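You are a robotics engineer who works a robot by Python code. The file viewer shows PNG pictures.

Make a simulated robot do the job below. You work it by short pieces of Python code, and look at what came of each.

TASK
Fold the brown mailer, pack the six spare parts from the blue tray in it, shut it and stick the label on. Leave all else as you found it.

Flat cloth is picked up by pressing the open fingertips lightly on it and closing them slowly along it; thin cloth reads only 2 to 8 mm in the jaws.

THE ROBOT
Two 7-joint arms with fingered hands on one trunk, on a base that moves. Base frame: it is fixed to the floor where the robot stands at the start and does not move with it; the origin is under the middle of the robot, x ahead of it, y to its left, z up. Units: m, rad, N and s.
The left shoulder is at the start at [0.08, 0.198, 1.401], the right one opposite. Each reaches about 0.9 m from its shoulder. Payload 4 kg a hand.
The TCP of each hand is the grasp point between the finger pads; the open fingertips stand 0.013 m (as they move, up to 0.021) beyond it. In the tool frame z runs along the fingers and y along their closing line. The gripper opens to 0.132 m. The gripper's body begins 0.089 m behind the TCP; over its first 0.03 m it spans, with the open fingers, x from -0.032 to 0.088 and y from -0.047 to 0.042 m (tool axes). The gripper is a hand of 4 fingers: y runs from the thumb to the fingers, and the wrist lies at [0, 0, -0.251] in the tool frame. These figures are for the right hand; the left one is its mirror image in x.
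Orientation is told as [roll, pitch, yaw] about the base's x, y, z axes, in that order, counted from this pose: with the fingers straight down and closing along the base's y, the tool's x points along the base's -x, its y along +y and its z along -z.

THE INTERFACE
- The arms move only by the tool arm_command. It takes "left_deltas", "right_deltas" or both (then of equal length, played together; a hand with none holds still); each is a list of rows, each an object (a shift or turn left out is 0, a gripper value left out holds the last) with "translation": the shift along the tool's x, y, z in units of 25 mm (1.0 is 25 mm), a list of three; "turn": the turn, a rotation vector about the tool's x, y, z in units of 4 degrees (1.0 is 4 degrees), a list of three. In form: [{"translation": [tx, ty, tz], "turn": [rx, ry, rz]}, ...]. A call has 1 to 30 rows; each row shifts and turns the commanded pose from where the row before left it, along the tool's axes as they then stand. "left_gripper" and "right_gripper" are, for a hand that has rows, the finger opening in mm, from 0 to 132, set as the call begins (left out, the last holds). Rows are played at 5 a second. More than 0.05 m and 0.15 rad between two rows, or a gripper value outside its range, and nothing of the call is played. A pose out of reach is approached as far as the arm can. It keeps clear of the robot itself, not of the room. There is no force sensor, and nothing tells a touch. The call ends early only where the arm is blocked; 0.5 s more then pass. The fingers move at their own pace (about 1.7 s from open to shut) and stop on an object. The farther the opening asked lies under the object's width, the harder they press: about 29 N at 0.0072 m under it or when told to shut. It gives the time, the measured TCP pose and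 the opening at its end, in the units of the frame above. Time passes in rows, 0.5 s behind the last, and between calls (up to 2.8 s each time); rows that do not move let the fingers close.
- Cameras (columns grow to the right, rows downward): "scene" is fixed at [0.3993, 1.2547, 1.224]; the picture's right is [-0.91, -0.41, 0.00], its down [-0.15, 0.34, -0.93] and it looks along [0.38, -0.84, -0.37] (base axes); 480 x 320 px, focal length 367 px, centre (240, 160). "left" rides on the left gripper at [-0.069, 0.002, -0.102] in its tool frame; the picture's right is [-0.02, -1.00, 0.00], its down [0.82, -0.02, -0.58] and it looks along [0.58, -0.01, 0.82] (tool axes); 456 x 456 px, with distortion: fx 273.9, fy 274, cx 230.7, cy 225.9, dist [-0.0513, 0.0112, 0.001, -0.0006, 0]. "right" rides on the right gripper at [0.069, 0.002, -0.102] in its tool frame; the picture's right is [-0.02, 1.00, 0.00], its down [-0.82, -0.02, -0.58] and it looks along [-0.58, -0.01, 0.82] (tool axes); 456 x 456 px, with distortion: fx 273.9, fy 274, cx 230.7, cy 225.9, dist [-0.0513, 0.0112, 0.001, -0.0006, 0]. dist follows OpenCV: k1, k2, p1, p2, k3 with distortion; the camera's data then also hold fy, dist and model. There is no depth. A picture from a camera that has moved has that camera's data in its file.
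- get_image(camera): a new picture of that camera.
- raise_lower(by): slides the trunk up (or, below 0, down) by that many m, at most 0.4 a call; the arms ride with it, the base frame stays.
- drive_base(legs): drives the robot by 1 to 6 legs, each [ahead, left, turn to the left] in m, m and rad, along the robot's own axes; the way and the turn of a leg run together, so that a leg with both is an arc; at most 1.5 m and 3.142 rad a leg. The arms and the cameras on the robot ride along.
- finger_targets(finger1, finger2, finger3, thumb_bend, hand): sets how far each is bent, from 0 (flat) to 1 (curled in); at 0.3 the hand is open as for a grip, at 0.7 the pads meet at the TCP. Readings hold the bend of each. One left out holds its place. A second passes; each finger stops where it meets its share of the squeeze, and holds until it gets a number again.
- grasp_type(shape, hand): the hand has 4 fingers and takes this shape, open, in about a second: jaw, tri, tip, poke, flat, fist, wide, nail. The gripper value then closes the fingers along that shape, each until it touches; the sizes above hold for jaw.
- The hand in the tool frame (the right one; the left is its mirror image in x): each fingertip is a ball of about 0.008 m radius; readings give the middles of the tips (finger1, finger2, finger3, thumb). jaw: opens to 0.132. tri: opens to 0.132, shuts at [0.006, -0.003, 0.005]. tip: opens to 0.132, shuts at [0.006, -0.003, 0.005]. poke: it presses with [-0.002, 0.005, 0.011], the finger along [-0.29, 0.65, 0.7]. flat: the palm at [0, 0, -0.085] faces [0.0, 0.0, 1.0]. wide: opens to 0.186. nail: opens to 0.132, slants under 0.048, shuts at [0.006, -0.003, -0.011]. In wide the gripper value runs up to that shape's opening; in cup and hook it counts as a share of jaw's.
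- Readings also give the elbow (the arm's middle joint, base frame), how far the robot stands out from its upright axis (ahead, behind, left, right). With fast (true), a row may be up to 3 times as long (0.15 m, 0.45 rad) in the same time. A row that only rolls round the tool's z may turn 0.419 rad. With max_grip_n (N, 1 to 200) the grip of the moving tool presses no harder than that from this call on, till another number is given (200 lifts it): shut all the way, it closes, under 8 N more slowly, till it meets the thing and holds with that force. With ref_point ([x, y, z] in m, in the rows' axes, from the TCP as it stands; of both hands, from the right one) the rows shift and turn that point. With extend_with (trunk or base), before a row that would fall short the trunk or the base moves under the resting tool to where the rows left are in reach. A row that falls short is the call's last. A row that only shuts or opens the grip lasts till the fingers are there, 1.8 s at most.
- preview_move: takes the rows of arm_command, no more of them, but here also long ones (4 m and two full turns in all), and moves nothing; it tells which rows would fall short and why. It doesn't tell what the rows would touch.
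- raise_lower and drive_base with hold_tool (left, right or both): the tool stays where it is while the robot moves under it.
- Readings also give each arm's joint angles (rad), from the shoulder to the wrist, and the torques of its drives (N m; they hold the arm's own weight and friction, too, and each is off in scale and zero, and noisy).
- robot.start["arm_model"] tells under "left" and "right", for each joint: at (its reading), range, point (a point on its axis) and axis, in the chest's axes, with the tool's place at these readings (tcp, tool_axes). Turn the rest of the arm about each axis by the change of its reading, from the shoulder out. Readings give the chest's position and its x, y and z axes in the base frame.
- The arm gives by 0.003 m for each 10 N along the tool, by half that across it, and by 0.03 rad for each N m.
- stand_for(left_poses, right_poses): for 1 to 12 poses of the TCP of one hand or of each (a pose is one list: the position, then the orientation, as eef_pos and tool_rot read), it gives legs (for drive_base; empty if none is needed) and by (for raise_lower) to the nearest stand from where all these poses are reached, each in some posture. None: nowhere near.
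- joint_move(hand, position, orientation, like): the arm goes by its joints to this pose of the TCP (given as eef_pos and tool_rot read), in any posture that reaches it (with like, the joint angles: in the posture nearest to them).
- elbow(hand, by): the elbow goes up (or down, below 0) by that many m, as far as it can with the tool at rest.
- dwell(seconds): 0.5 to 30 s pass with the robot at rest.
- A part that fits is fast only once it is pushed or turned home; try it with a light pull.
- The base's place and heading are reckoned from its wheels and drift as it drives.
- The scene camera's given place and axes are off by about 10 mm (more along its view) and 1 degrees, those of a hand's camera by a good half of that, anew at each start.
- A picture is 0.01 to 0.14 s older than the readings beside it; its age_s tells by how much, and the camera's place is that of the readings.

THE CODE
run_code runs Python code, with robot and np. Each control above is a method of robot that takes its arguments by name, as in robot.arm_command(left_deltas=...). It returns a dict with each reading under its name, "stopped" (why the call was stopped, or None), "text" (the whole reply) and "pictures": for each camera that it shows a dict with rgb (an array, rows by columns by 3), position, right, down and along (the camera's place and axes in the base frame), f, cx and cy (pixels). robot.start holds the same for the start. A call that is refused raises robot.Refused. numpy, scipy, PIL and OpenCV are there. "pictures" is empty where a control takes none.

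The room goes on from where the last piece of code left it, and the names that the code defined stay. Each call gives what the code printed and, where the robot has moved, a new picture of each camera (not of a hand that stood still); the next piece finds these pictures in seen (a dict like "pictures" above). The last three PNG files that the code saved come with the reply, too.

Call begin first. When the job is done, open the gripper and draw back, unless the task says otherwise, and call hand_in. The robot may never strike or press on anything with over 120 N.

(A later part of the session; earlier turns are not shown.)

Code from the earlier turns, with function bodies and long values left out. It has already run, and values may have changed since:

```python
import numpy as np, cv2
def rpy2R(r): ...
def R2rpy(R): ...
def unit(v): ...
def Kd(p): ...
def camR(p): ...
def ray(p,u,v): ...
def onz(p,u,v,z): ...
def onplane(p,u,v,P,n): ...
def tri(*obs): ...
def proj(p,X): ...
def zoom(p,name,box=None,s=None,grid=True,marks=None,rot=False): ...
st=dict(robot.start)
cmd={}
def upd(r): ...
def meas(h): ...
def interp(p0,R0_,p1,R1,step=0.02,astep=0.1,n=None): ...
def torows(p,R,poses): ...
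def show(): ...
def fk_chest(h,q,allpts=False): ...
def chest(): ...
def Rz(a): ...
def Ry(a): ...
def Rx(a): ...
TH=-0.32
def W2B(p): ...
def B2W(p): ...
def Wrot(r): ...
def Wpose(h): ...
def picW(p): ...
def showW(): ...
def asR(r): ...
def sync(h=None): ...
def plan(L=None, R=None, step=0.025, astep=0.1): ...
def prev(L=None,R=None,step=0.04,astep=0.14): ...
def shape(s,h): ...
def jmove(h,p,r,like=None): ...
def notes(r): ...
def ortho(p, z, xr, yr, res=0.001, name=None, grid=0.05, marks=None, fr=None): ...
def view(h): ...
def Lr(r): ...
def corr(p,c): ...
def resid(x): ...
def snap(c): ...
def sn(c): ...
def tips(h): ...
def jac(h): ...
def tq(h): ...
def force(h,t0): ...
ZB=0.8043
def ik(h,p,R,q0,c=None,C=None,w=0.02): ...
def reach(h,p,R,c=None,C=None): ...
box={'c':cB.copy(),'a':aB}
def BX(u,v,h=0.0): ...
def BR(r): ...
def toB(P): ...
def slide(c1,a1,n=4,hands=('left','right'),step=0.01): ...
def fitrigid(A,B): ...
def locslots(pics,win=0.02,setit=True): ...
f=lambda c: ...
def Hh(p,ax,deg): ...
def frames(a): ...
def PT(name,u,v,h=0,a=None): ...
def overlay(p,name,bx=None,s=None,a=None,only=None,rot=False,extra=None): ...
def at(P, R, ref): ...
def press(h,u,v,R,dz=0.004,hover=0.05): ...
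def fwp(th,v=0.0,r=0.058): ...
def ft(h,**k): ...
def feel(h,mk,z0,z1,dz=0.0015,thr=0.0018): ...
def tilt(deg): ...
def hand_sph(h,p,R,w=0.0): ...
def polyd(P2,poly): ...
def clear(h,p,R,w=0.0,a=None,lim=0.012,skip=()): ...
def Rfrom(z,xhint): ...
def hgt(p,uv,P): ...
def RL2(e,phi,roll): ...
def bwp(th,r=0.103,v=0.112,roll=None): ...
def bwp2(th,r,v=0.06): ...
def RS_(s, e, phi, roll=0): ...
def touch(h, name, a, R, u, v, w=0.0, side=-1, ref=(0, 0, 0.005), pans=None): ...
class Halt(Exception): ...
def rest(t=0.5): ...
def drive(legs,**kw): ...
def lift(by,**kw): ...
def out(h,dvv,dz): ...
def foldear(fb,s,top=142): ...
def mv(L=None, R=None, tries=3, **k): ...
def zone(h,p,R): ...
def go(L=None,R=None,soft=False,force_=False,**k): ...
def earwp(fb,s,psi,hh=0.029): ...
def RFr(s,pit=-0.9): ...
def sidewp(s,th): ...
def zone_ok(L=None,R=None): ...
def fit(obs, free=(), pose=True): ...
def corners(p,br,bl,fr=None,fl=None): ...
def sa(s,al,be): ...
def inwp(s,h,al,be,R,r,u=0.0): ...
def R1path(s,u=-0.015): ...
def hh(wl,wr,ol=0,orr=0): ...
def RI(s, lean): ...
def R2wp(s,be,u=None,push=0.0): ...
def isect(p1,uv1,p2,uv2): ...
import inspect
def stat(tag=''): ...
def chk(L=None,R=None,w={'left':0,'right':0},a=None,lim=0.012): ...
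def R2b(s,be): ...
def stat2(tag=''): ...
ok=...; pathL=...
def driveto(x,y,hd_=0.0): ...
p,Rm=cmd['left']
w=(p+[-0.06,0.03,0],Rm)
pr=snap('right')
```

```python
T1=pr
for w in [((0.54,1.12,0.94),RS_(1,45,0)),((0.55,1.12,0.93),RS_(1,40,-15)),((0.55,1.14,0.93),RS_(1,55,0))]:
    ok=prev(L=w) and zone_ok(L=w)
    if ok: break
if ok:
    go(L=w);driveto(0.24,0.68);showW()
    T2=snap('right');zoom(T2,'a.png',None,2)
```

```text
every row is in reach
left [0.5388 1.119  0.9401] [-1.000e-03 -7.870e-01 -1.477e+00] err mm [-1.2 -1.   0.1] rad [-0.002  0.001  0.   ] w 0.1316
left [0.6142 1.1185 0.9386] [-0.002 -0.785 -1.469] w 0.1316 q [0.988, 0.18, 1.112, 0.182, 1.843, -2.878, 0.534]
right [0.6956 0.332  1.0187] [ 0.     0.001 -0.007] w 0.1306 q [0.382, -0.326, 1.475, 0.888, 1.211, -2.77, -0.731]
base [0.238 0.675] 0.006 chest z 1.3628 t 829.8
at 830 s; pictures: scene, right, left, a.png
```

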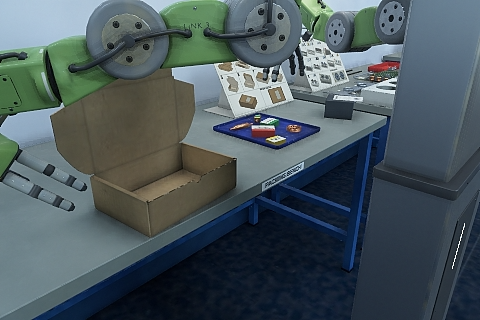

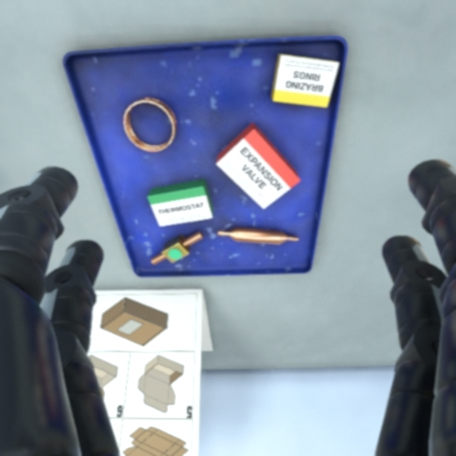

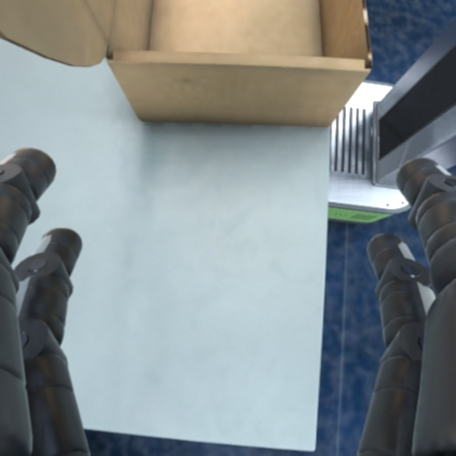

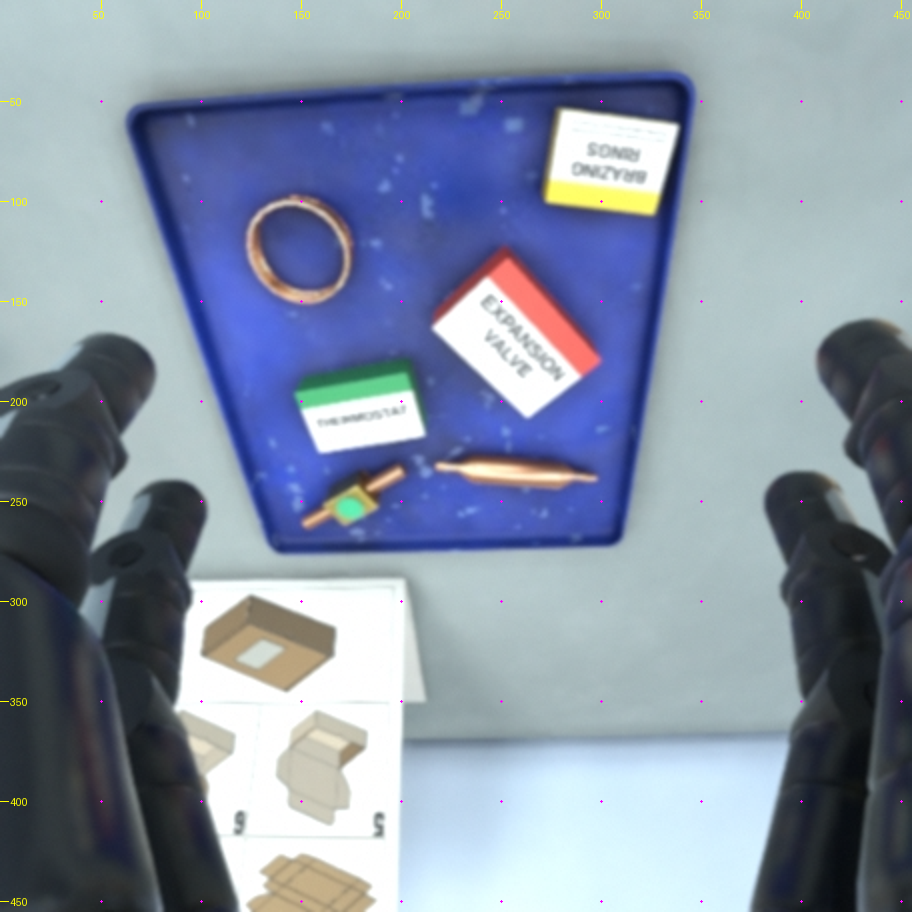

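```python
V={}
for k,p in (('a',(0.70,0.42,0.93)),('b',(0.70,0.22,0.93)),('c',(0.79,0.31,0.93))):
    go(R=(p,[0,0,0]),quiet=True);rest(0.5);V[k]=snap('right');zoom(V[k],k+'.png',None,2)
```

```text
at 837 s; pictures: scene, right, a.png, b.png, c.png
```

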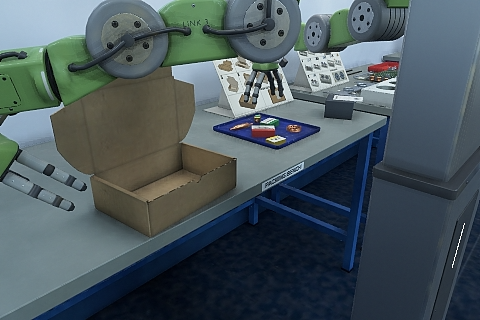

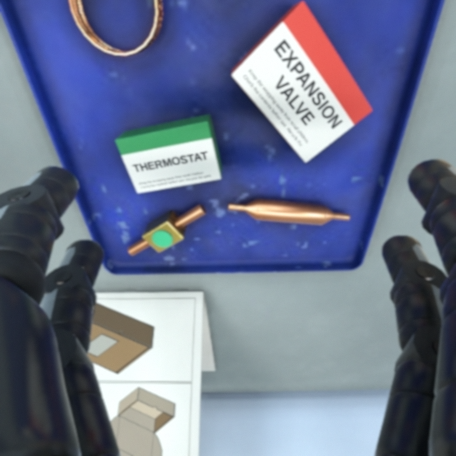

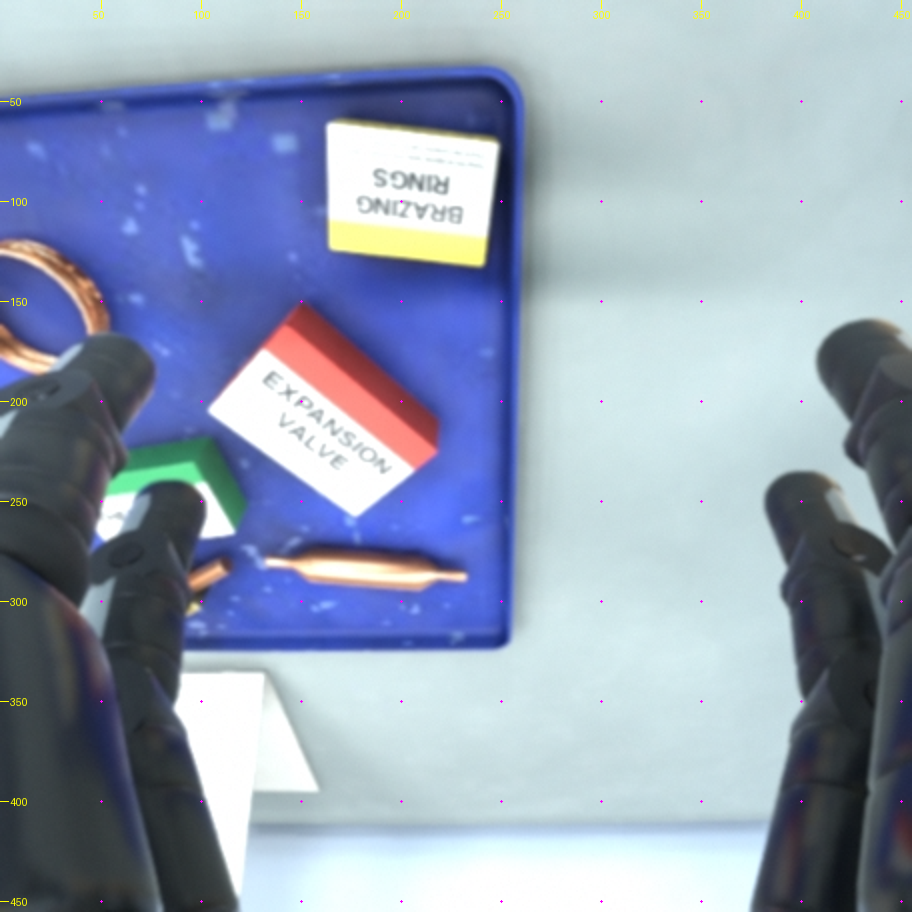

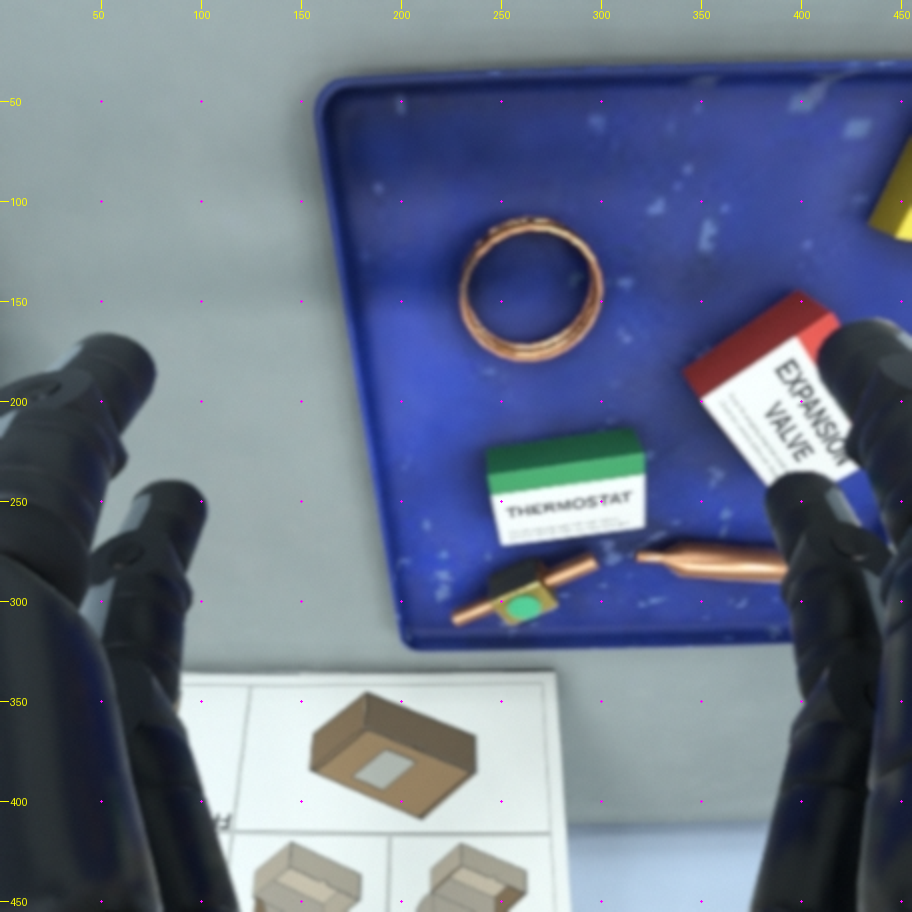

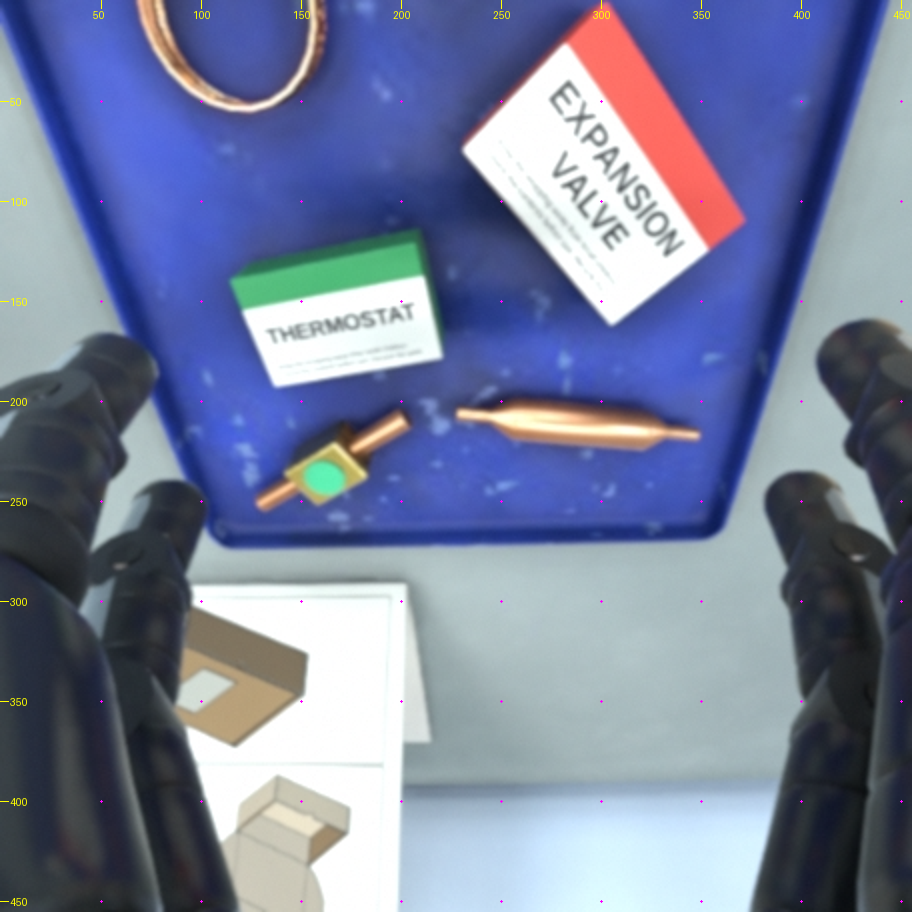

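```python
A_,B_,C_=V['a'],V['b'],V['c']
def T(*o):
    r=tri(*o);return r
pts={
'red1':[(A_,103.5,205),(B_,351,199),(C_,230.5,74),(T2,215.5,163.5)],
'red2':[(A_,177.5,257.5),(C_,305.5,162),(T2,263.5,208)],
'red3':[(A_,218.5,225.5),(C_,372,109.5),(T2,300,179)],
'red4':[(A_,143.5,163),(B_,416,157.5),(T2,253,127)],
'redb':[(A_,150,150.5),(B_,398,145)],
'gr1':[(B_,250.5,272),(C_,137,193),(T2,159,225.5)],
'gr2':[(A_,116,266),(B_,322,263),(C_,221,178),(T2,212,217)],
'gr3':[(B_,243,236),(C_,114.5,139.5),(T2,146.5,196)],
'gr4':[(B_,321,226),(C_,209,122),(T2,204,186)],
'grb':[(B_,317,214.5),(C_,208,114),(A_,105,218)],
'ye1':[(A_,163.5,124),(B_,448,119),(T2,272,100)],
'ye2':[(A_,241.5,133),(T2,327,107)],
'ye3':[(A_,248.5,70),(T2,339,62)],
'ye4':[(A_,162.5,61),(T2,279,53)],
'dr1':[(A_,132,280.5),(B_,318,277.5),(C_,227.5,206.5),(T2,217,232.5)],
'dr2':[(A_,232.5,288),(C_,349,217),(T2,298,238.5)],
'sg0':[(B_,261,303),(C_,161.5,238.5),(T2,174.5,253.5)],
'sg1':[(B_,226,310),(C_,128,251.5),(T2,151,261.5)],
'sg2':[(A_,113,282),(B_,297,280),(C_,202,208.5),(T2,200,234)],
'spot1':[(A_,141.5,71),(B_,428,63.5),(T2,256,61.5)],
'spot2':[(A_,64,112.5),(B_,327,103),(T2,191,92.5)],
'spot3':[(A_,160,302),(C_,252,243),(T2,233,255)],
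'rimNR':[(B_,162,44),(T2,66,54)],
}
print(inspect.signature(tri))
PP={}
for k,o in pts.items():
    r=tri(*o);PP[k]=r;print(k,r if isinstance(r,tuple) else np.round(r,4))
```

```text
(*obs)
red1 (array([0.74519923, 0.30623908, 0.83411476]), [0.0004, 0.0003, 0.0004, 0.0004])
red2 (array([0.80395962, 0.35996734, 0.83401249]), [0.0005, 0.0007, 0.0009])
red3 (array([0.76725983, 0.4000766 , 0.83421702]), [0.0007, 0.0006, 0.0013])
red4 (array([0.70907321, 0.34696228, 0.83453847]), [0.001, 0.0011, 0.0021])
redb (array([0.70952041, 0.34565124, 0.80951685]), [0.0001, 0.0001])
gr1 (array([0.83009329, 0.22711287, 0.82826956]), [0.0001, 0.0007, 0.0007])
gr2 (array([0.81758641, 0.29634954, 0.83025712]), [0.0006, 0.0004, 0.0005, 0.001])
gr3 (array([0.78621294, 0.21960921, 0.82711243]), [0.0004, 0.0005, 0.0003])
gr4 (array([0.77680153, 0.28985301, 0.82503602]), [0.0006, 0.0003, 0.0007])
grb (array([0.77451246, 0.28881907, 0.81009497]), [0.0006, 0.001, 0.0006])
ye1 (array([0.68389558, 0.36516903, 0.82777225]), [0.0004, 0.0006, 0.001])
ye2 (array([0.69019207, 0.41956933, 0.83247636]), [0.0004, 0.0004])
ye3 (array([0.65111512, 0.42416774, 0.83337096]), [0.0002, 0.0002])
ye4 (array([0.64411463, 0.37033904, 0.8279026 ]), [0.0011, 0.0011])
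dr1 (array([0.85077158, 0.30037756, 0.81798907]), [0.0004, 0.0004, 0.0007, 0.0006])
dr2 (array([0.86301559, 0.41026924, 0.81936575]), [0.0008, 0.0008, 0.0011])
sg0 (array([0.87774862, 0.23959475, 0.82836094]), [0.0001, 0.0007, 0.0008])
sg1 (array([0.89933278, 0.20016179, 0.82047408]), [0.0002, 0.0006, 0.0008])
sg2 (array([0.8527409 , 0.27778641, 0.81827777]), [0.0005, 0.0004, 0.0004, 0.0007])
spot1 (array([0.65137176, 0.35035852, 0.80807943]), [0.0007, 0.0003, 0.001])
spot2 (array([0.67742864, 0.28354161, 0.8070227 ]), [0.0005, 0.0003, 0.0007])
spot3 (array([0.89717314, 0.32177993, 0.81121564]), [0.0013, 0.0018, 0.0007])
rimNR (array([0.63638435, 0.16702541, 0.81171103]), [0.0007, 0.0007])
at 837 s; pictures: none, as the robot has not moved
```

```python
ZF=0.8065
ortho(B_,0.812,(0.65,0.76),(0.17,0.28),res=0.0002,name='a.png',grid=0.01)
ortho(T2,0.812,(0.65,0.76),(0.17,0.28),res=0.0002,name='b.png',grid=0.01)
go(R=((0.72,0.33,0.95),[0,0,0]),quiet=True)
for s_ in ('jaw','tri','tip'):
    shape(s_,'right')
    for w in (100,80,60,40,20,0):
        go(R=(None,None),rg=w,quiet=True);rest(0.5)
        print(s_,w,st['right_grip_width'],np.round(st['right_fingertips'],3).tolist())
shape('jaw','right')
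```

```text
jaw 100 0.0995 [[0.017, 0.057, 0.006], [-0.018, 0.058, 0.005], [-0.018, -0.058, 0.006], [0.018, -0.059, 0.007]]
jaw 80 0.0794 [[0.018, 0.047, 0.006], [-0.019, 0.048, 0.005], [-0.018, -0.048, 0.005], [0.018, -0.047, 0.006]]
jaw 60 0.0595 [[0.018, 0.038, 0.005], [-0.018, 0.039, 0.005], [-0.018, -0.037, 0.005], [0.018, -0.038, 0.007]]
jaw 40 0.0394 [[0.019, 0.028, 0.006], [-0.017, 0.028, 0.006], [-0.018, -0.028, 0.005], [0.017, -0.028, 0.006]]
jaw 20 0.02 [[0.019, 0.018, 0.005], [-0.018, 0.018, 0.005], [-0.018, -0.019, 0.005], [0.018, -0.018, 0.005]]
jaw 0 0.0001 [[0.018, 0.006, 0.003], [-0.018, 0.007, 0.004], [-0.018, -0.003, 0.004], [0.018, -0.003, 0.004]]
tri 100 0.0981 [[0.018, 0.058, 0.005], [-0.018, 0.058, 0.005], [-0.018, -0.057, 0.005], [0.018, -0.057, 0.005]]
tri 80 0.0789 [[0.018, 0.048, 0.005], [-0.018, 0.048, 0.005], [-0.018, -0.046, 0.005], [0.018, -0.048, 0.006]]
tri 60 0.0603 [[0.018, 0.037, 0.004], [-0.018, 0.037, 0.005], [-0.018, -0.038, 0.005], [0.018, -0.038, 0.005]]
tri 40 0.0396 [[0.018, 0.028, 0.005], [-0.018, 0.028, 0.006], [-0.018, -0.028, 0.005], [0.018, -0.027, 0.004]]
tri 20 0.0196 [[0.018, 0.018, 0.005], [-0.019, 0.018, 0.005], [-0.018, -0.018, 0.005], [0.018, -0.017, 0.005]]
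tri 0 0.0 [[0.018, 0.006, 0.004], [-0.018, 0.005, 0.004], [-0.018, -0.005, 0.005], [0.019, -0.003, 0.005]]
tip 100 0.0981 [[0.018, 0.058, 0.005], [-0.018, 0.058, 0.005], [-0.018, -0.058, 0.005], [0.019, -0.059, 0.004]]
tip 80 0.0791 [[0.018, 0.047, 0.005], [-0.018, 0.047, 0.005], [-0.018, -0.047, 0.005], [0.018, -0.048, 0.006]]
tip 60 0.0599 [[0.019, 0.038, 0.005], [-0.018, 0.038, 0.004], [-0.018, -0.038, 0.006], [0.018, -0.038, 0.006]]
tip 40 0.0405 [[0.018, 0.028, 0.005], [-0.018, 0.028, 0.006], [-0.018, -0.028, 0.004], [0.018, -0.027, 0.005]]
tip 20 0.0199 [[0.018, 0.018, 0.005], [-0.018, 0.018, 0.006], [-0.018, -0.018, 0.005], [0.019, -0.017, 0.004]]
tip 0 0.0 [[0.018, 0.006, 0.005], [-0.018, 0.005, 0.005], [-0.018, -0.005, 0.005], [0.019, -0.003, 0.005]]
at 875 s; pictures: scene, right, a.png, b.png
```

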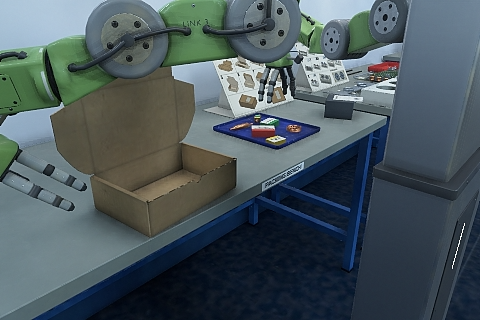

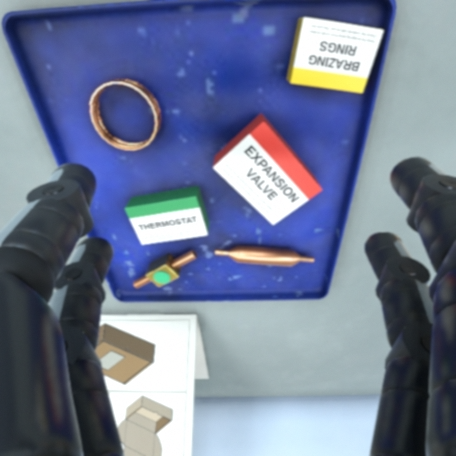

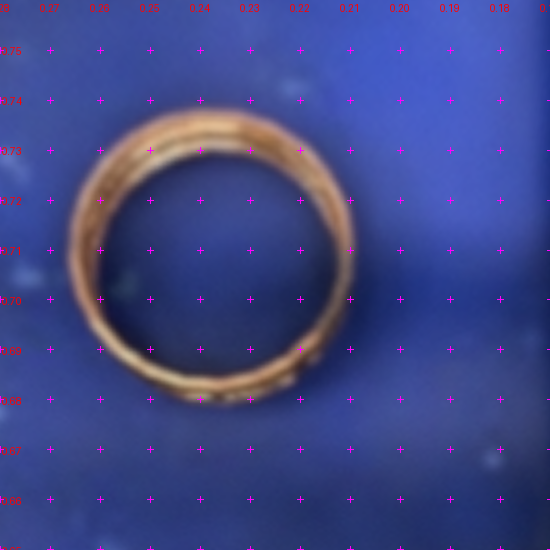

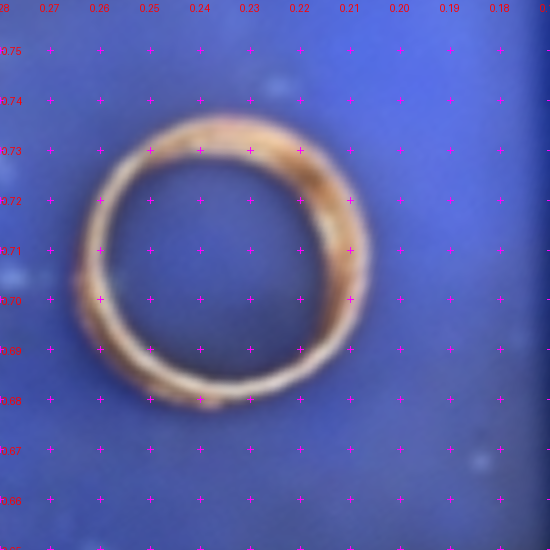

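```python
pl=snap('left');zoom(pl,'b.png',(80,0,400,160),3)
def goc(h,p,R,n=1,tol=0.0012,**k):
    key='L' if h=='left' else 'R';p=np.array(p,float);go(**{key:(p,R)},quiet=True,**k)
    for i in range(n):
        e=Wpose(h)[0]-p
        if np.abs(e).max()<tol: break
        go(**{key:(cmd[h][0]-e*0.8,None)},quiet=True)
    e=Wpose(h)[0]-p;print(h,'at',Wpose(h)[0].round(4),'off mm',(e*1000).round(1),'w',st[h+'_grip_width'])
def marks(p,name,P,bx=None,s=2):
    overlay(p,name,bx,s,only=['none'],extra=np.array(P))
def padpts(c,yaw,w,z):
    R=rpy2R([0,0,yaw]);return [np.r_[c,z]+R@np.array([sx*0.018,sy*(w/2+0.008),0]) for sx in(-1,1) for sy in(-1,1)]
red=np.array([0.7564,0.3533]);yaw=0.741
go(R=((*red,0.90),[0,0,yaw]),rg=76,quiet=True);goc('right',(*red,0.865),[0,0,yaw]);rest()
pr=snap('right');marks(pr,'a.png',padpts(red,yaw,0.076,0.82)+[PP[k][0] for k in('red1','red2','red3','red4')])
```

```text
right at [0.7567 0.3542 0.8666] off mm [0.3 0.9 1.6] w 0.0764
at 879 s; pictures: scene, right, b.png, a.png
```

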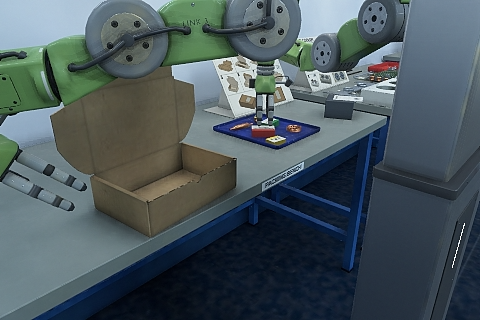

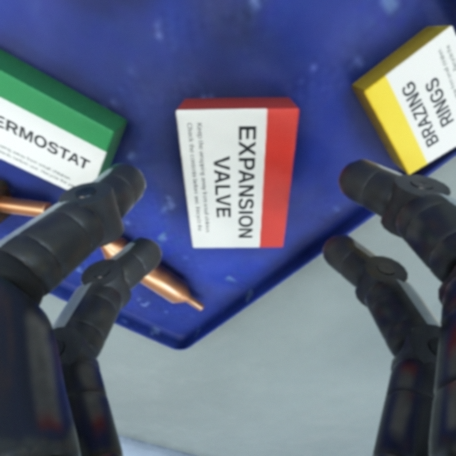

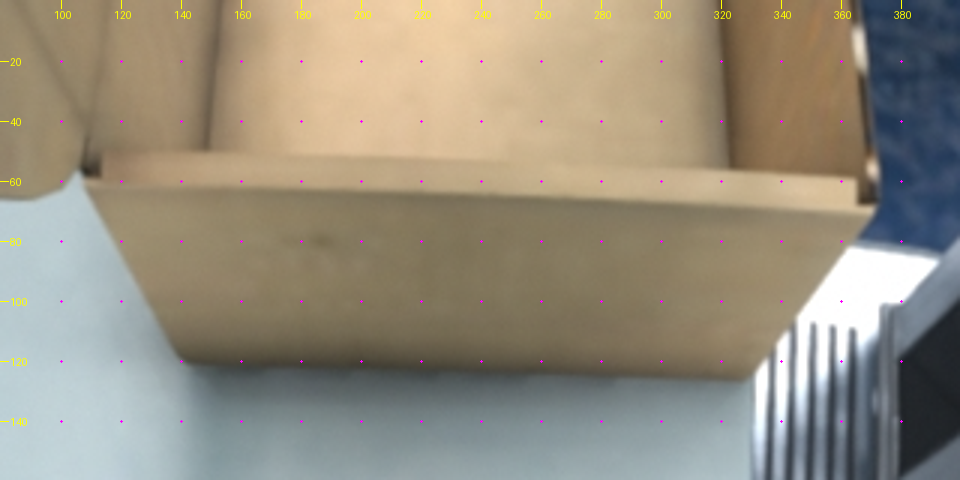

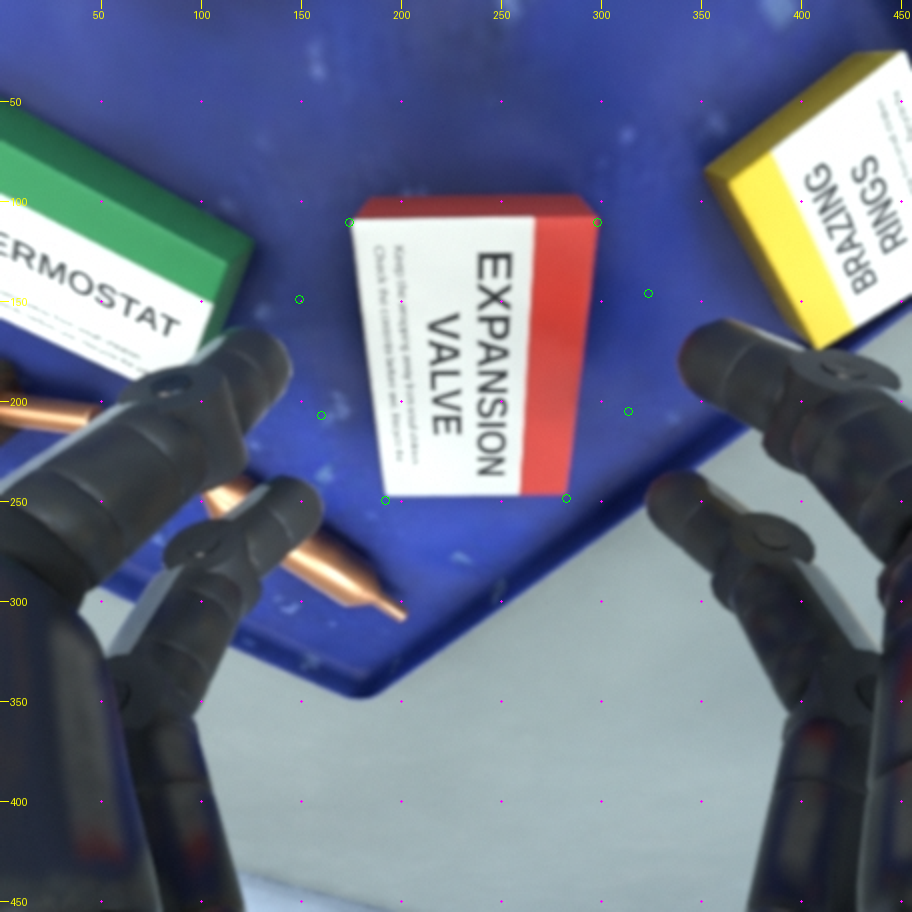

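```python
fit([(pl,(140,121),'base',(0.094,0.1405)),(pl,(329.5,126),'base',(-0.094,0.1405)),(pl,(107,60),'L',(0.094,0.220)),(pl,(371.5,70),'L',(-0.094,0.220))])
goc('right',(*red,0.8245),[0,0,yaw],step=0.01)
go(R=(None,None),rg=0,max_grip_n=14,quiet=True);rest(0.5);print('w',st['right_grip_width'],np.round(st['right_fingertips'],3).tolist())
go(R=(cmd['right'][0]+[0,0,0.03],None),step=0.008)
pr=snap('right');zoom(pr,'a.png',None,2)
```

```text
box [0.6307 0.8582] 0.0956 {} res [-0.3  1.1  0.8  1.8 -1.  -1.   0.8 -1.5]
right at [0.7558 0.3542 0.8235] off mm [-0.6  0.9 -1. ] w 0.0764
w 0.0498 [[0.018, 0.033, 0.005], [-0.018, 0.033, 0.005], [-0.018, -0.032, 0.006], [0.018, -0.032, 0.005]]
right [0.7555 0.354  0.8542] [ 0.001 -0.003  0.742] err mm [-0.5  0.5  1.3] rad [ 0.003 -0.002  0.001] w 0.0498
at 886 s; pictures: scene, right, a.png
```

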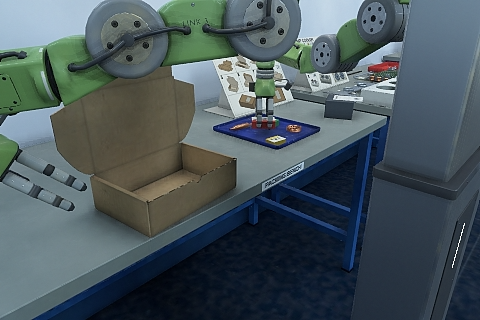

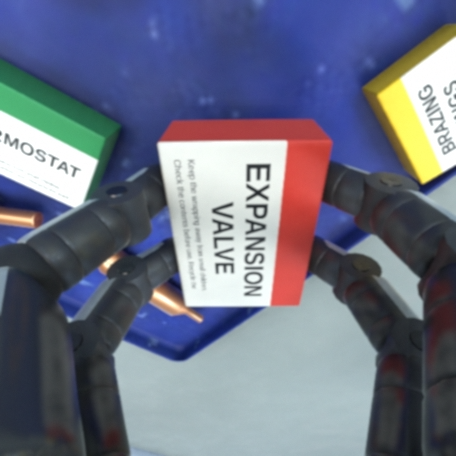

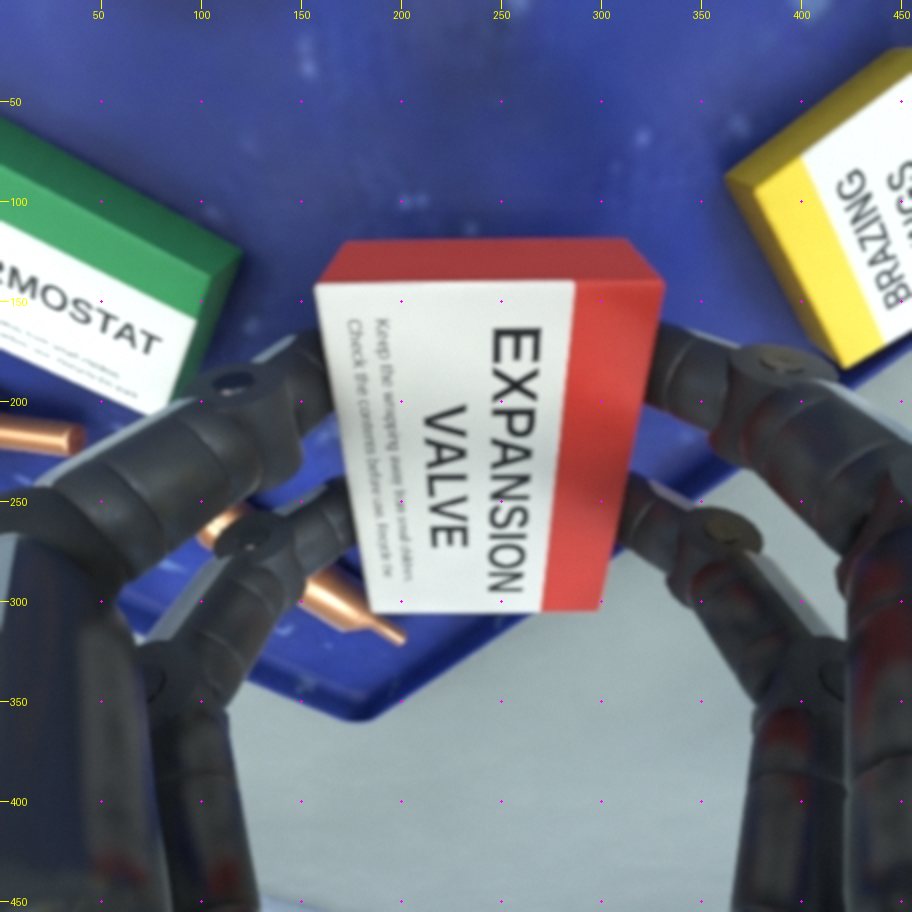

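```python
dv=Rz(box['a'])[:,1];du=Rz(box['a'])[:,0]
RB=BR([0,0,0])
def carry(u,v,R=None,w=0.06,z=0.95):
    R=RB if R is None else R
    p=cmd['right'][0];path=[((p[0],p[1],z),None),((0.70,0.50,z),R),((0.655,0.66,z),None),(BX(min(u,0.02),v,z-ZB),None)]
    chk(R=path,w={'left':0.132,'right':w})
    if prev(R=path) and zone_ok(R=path): go(R=path,step=0.03,astep=0.12)
    else: raise Halt('no path')
carry(0.03,0.073)
pr=snap('right');overlay(pr,'a.png',None,2,only=['base','L','Li','Lt','R','Ri','F','B','lid'])
ps=snap('scene');zoom(ps,'c.png',(20,20,300,260),3)
```

```text
n 49 {'hh': (119, 'tip', 'fing1', 48)}
every row is in reach
right [0.6456 0.9341 0.9511] [-0.005  0.003  0.097] err mm [2.  1.3 1.1] rad [-0.005  0.003  0.001] w 0.0498
at 891 s; pictures: scene, right, a.png, c.png
```

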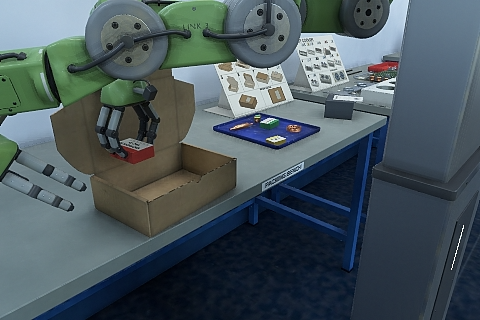

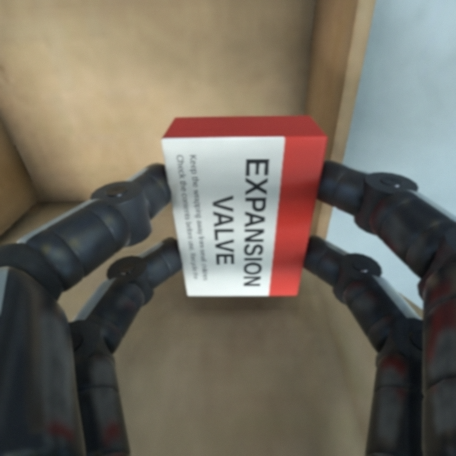

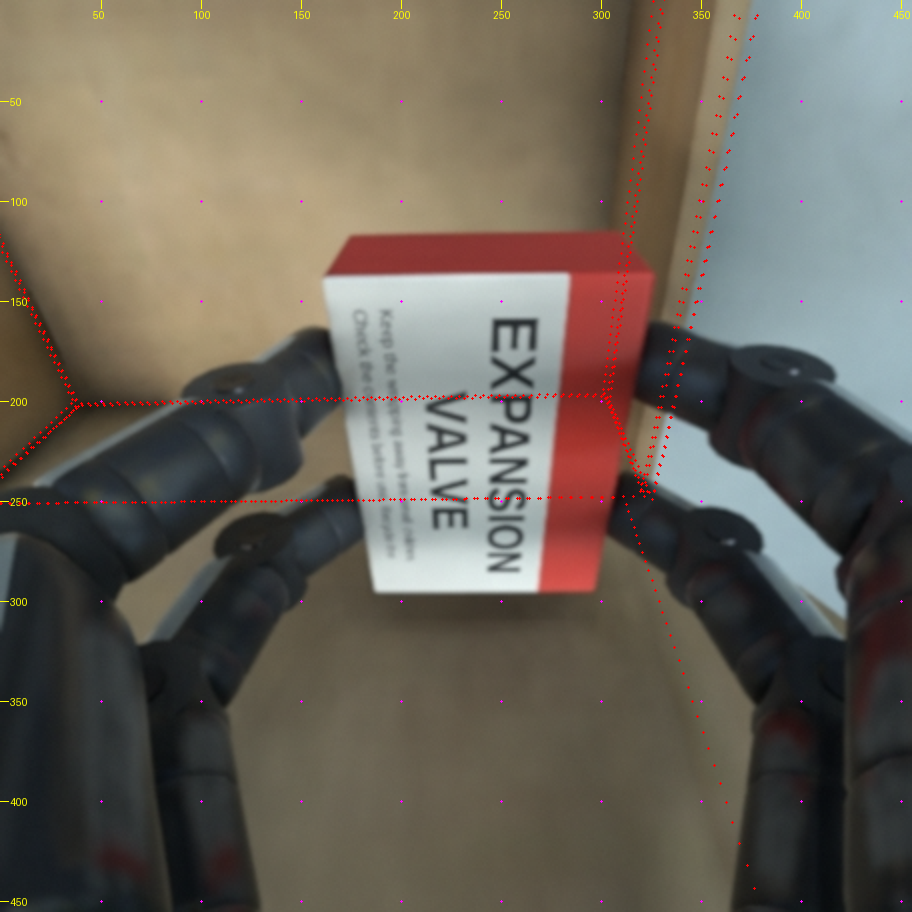

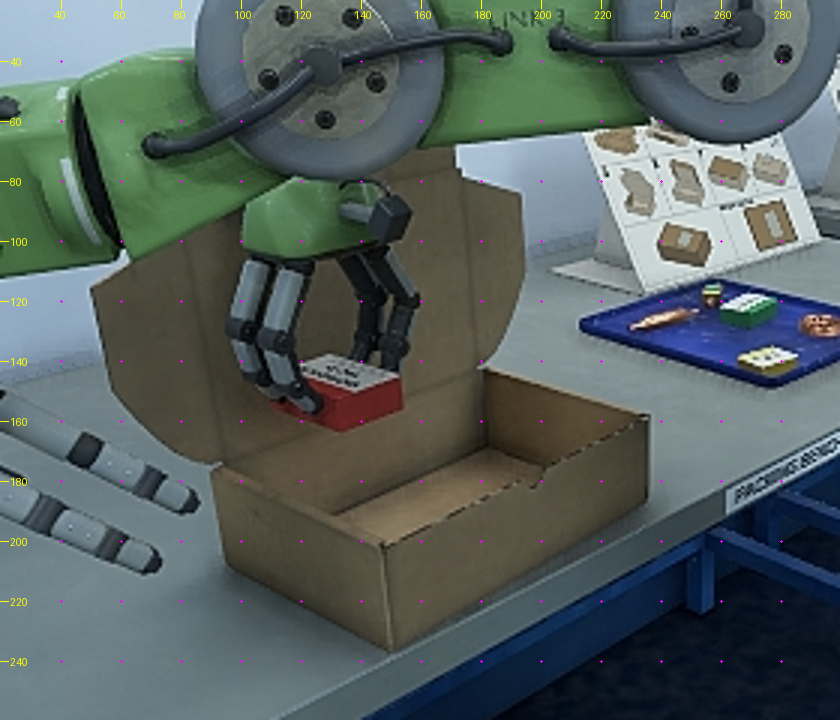

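```python
go(R=(BX(0.028,0.070,0.10),RB),rg=0,max_grip_n=22,quiet=True)
goc('right',BX(0.030,0.070,0.030),RB,step=0.012);t0=tq('right')
for h_ in (0.022,0.019,0.0165):
    go(R=(cmd['right'][0]*[1,1,0]+[0,0,ZB+h_],None),quiet=True,step=0.004);print(h_,toB(Wpose('right')[0]).round(4),force('right',t0).round(1))
go(R=(None,None),rg=64,quiet=True);rest(0.5);print(st['right_grip_width'])
go(R=(BX(0.025,0.069,0.06),None),step=0.01,quiet=True);go(R=(BX(-0.01,0.04,0.145),None),quiet=True)
pr=snap('right');overlay(pr,'a.png',None,2,only=['base','Li','Ri'])
```

```text
right at [0.6535 0.9318 0.835 ] off mm [-0.4  1.   0.7] w 0.0492
0.022 [0.0304 0.0708 0.0233] [ 0.8  1.5 -2.8]
0.019 [0.0303 0.0712 0.0228] [ 0.9  1.9 -6.6]
0.0165 [0.0303 0.0701 0.0225] [  2.3   2.5 -11.5]
0.0644
at 902 s; pictures: scene, right, a.png
```

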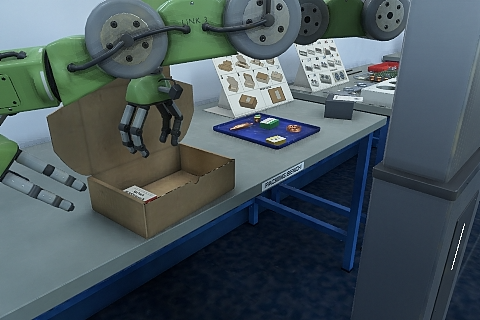

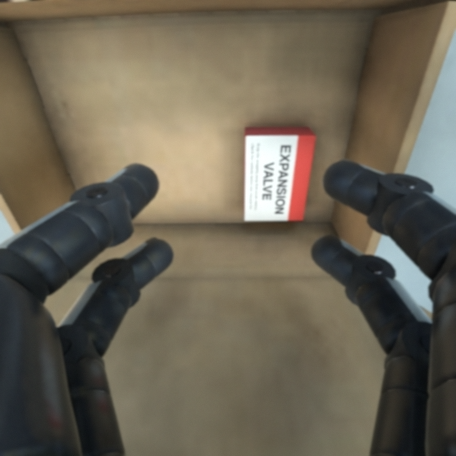

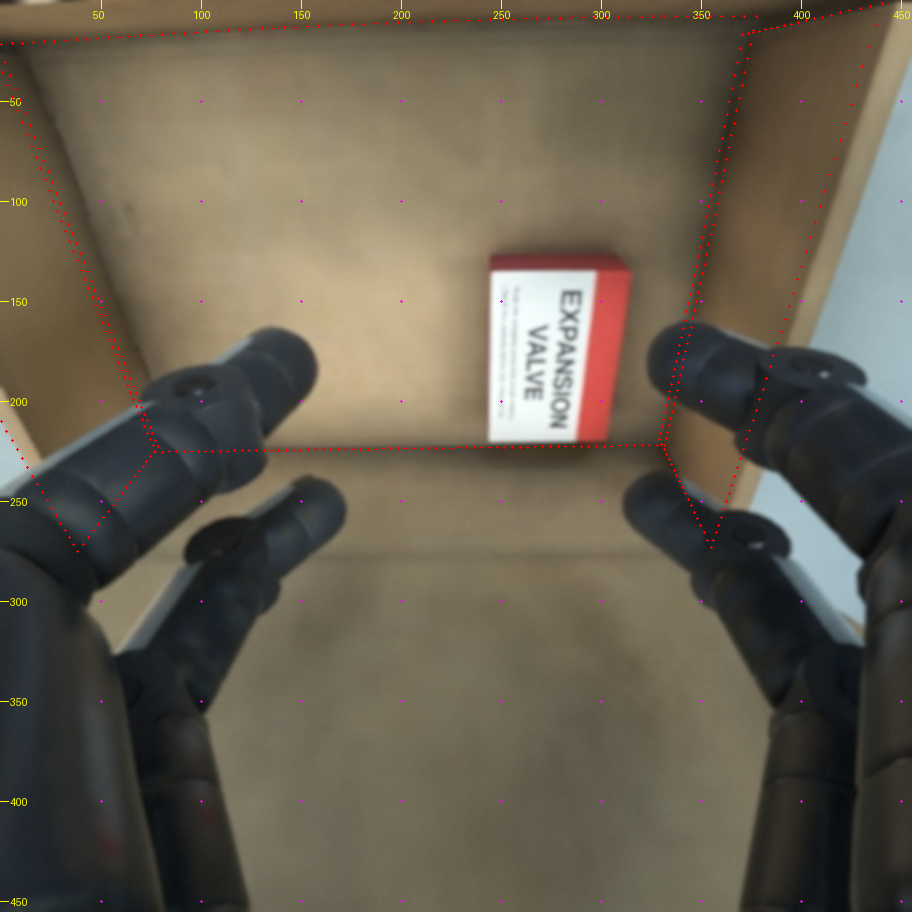

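```python
for uv in [(377,13),(332,222),(12,25),(76,190)]: print(toB(onz(pr,*uv,ZB)).round(4))
for uv in [(244,135),(315,134),(243.5,220),(304,219)]: print('red',toB(onz(pr,*uv,ZB+0.029)).round(4))
for uv in [(245,127),(308,126.5)]: print('redb',toB(onz(pr,*uv,ZB)).round(4))
pl=snap('left');overlay(pl,'b.png',(80,0,400,160),3,only=['L','Lt','base'])
```

```text
[-0.089   0.1393  0.    ]
[0.0917 0.139  0.    ]
[-0.0897 -0.127   0.    ]
[ 0.0482 -0.1249  0.    ]
red [-0.0111  0.0436  0.029 ]
red [-0.0111  0.0985  0.029 ]
red [0.0682 0.0434 0.029 ]
red [0.0679 0.0999 0.029 ]
redb [-0.0093  0.0453  0.    ]
redb [-0.009   0.0998  0.    ]
at 902 s; pictures: b.png
```

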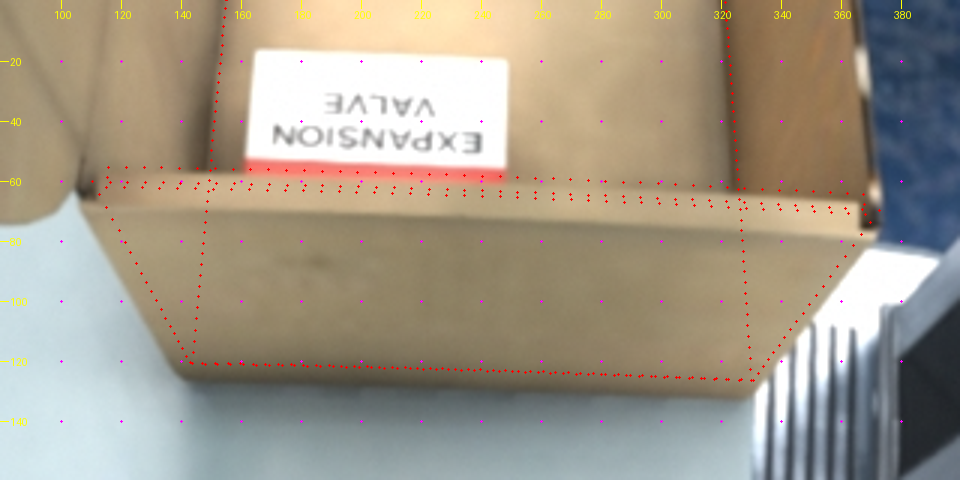

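```python
box['c']=box['c']+0.006*dv[:2]+0.001*du[:2]
def back(p,yaw,w,z=0.95):
    path=[((0.655,0.66,z),RB),((0.70,0.50,z),None),((max(p[0],0.69),p[1],z-0.02),[0,0,yaw]),((p[0],p[1],0.89),None)]
    chk(R=path,w={'left':0.132,'right':0.07})
    if prev(R=path) and zone_ok(R=path): go(R=path,rg=w,step=0.035,astep=0.13,max_grip_n=22)
    else: raise Halt('no path')
ye=np.array([0.6673,0.3948]);yaw=1.446
back(ye,yaw,56)
goc('right',(*ye,0.865),[0,0,yaw]);rest()
pr=snap('right');marks(pr,'a.png',padpts(ye,yaw,0.056,0.82)+[PP[k][0] for k in('ye1','ye2','ye3','ye4')])
```

```text
n 50 {'hh': (158, 'tip', 'fing1', 0)}
every row is in reach
right [0.6673 0.395  0.8895] [1.000e-03 4.000e-03 1.444e+00] err mm [ 0.   0.2 -0.5] rad [-0.004  0.001 -0.002] w 0.0554
right at [0.6676 0.3957 0.864 ] off mm [ 0.3  0.9 -1. ] w 0.0554
at 909 s; pictures: scene, right, a.png
```

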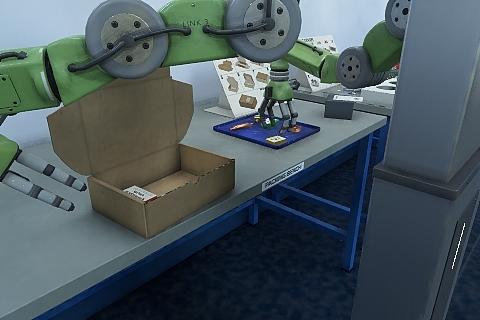

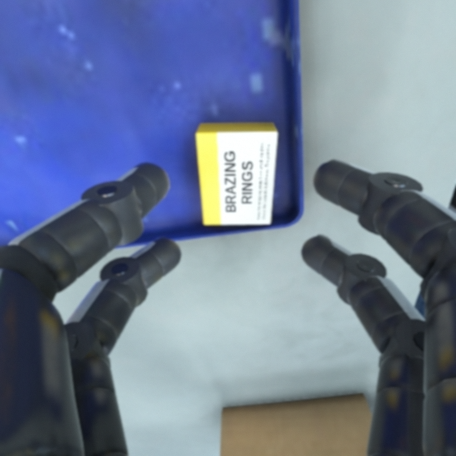

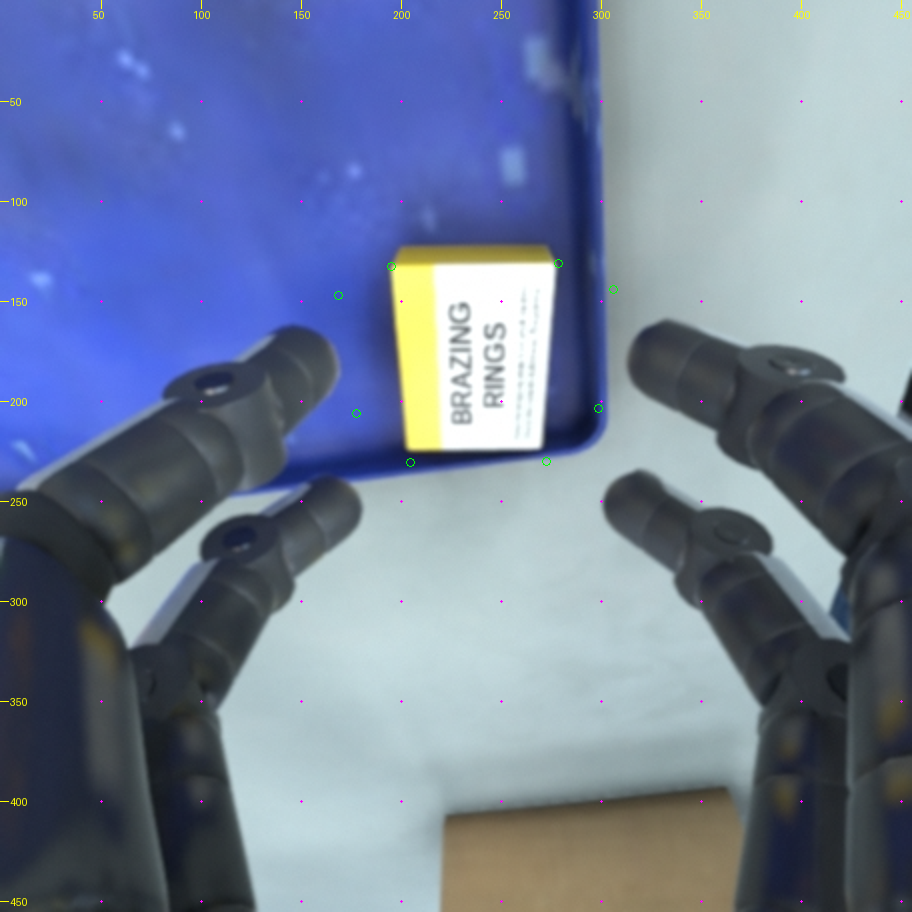

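```python
Y=pr
for k,o in {'ye1':[(A_,163.5,124),(B_,448,119),(Y,195,131.5)],'ye2':[(A_,241.5,133),(Y,202.5,224.5)],'ye3':[(A_,248.5,70),(Y,270.5,224)],'ye4':[(A_,162.5,61),(Y,277.5,131)],
 'spot':[(A_,141.5,71),(B_,428,63.5),(Y,256,82)],'b1':[(B_,434,111),(Y,199.5,122)]}.items():
    r=tri(*o);print(k,r[0].round(4),r[1])
# near rim top line: seen in A (from x side) and Y
zoom(Y,'a.png',(240,90,330,250),6);zoom(A_,'b.png',(150,20,280,150),6)
for z in (0.812,0.815,0.818):
    print(z,'outer edge Y',onz(Y,301,140,z).round(4),'inner top edge Y',onz(Y,294.5,140,z).round(4),'A outer',onz(A_,200,35,z).round(4),'A inner',onz(A_,200,40,z).round(4))
```

```text
ye1 [0.6842 0.3647 0.8278] [0.0001, 0.0003, 0.0003]
ye2 [0.6923 0.4198 0.8257] [0.0003, 0.0003]
ye3 [0.6518 0.4245 0.8268] [0.0001, 0.0001]
ye4 [0.645  0.3702 0.8276] [0.0003, 0.0003]
spot [0.6517 0.3499 0.8082] [0.0003, 0.0002, 0.0001]
b1 [0.6831 0.3644 0.8109] [0.0003, 0.0003]
0.812 outer edge Y [0.6304 0.3815 0.812 ] inner top edge Y [0.634 0.381 0.812] A outer [0.6321 0.3935 0.812 ] A inner [0.6348 0.3933 0.812 ]
0.815 outer edge Y [0.631  0.3805 0.815 ] inner top edge Y [0.6345 0.38   0.815 ] A outer [0.6321 0.3938 0.815 ] A inner [0.6348 0.3936 0.815 ]
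0.818 outer edge Y [0.6316 0.3794 0.818 ] inner top edge Y [0.635  0.3789 0.818 ] A outer [0.6321 0.3941 0.818 ] A inner [0.6348 0.3939 0.818 ]
at 909 s; pictures: a.png, b.png
```

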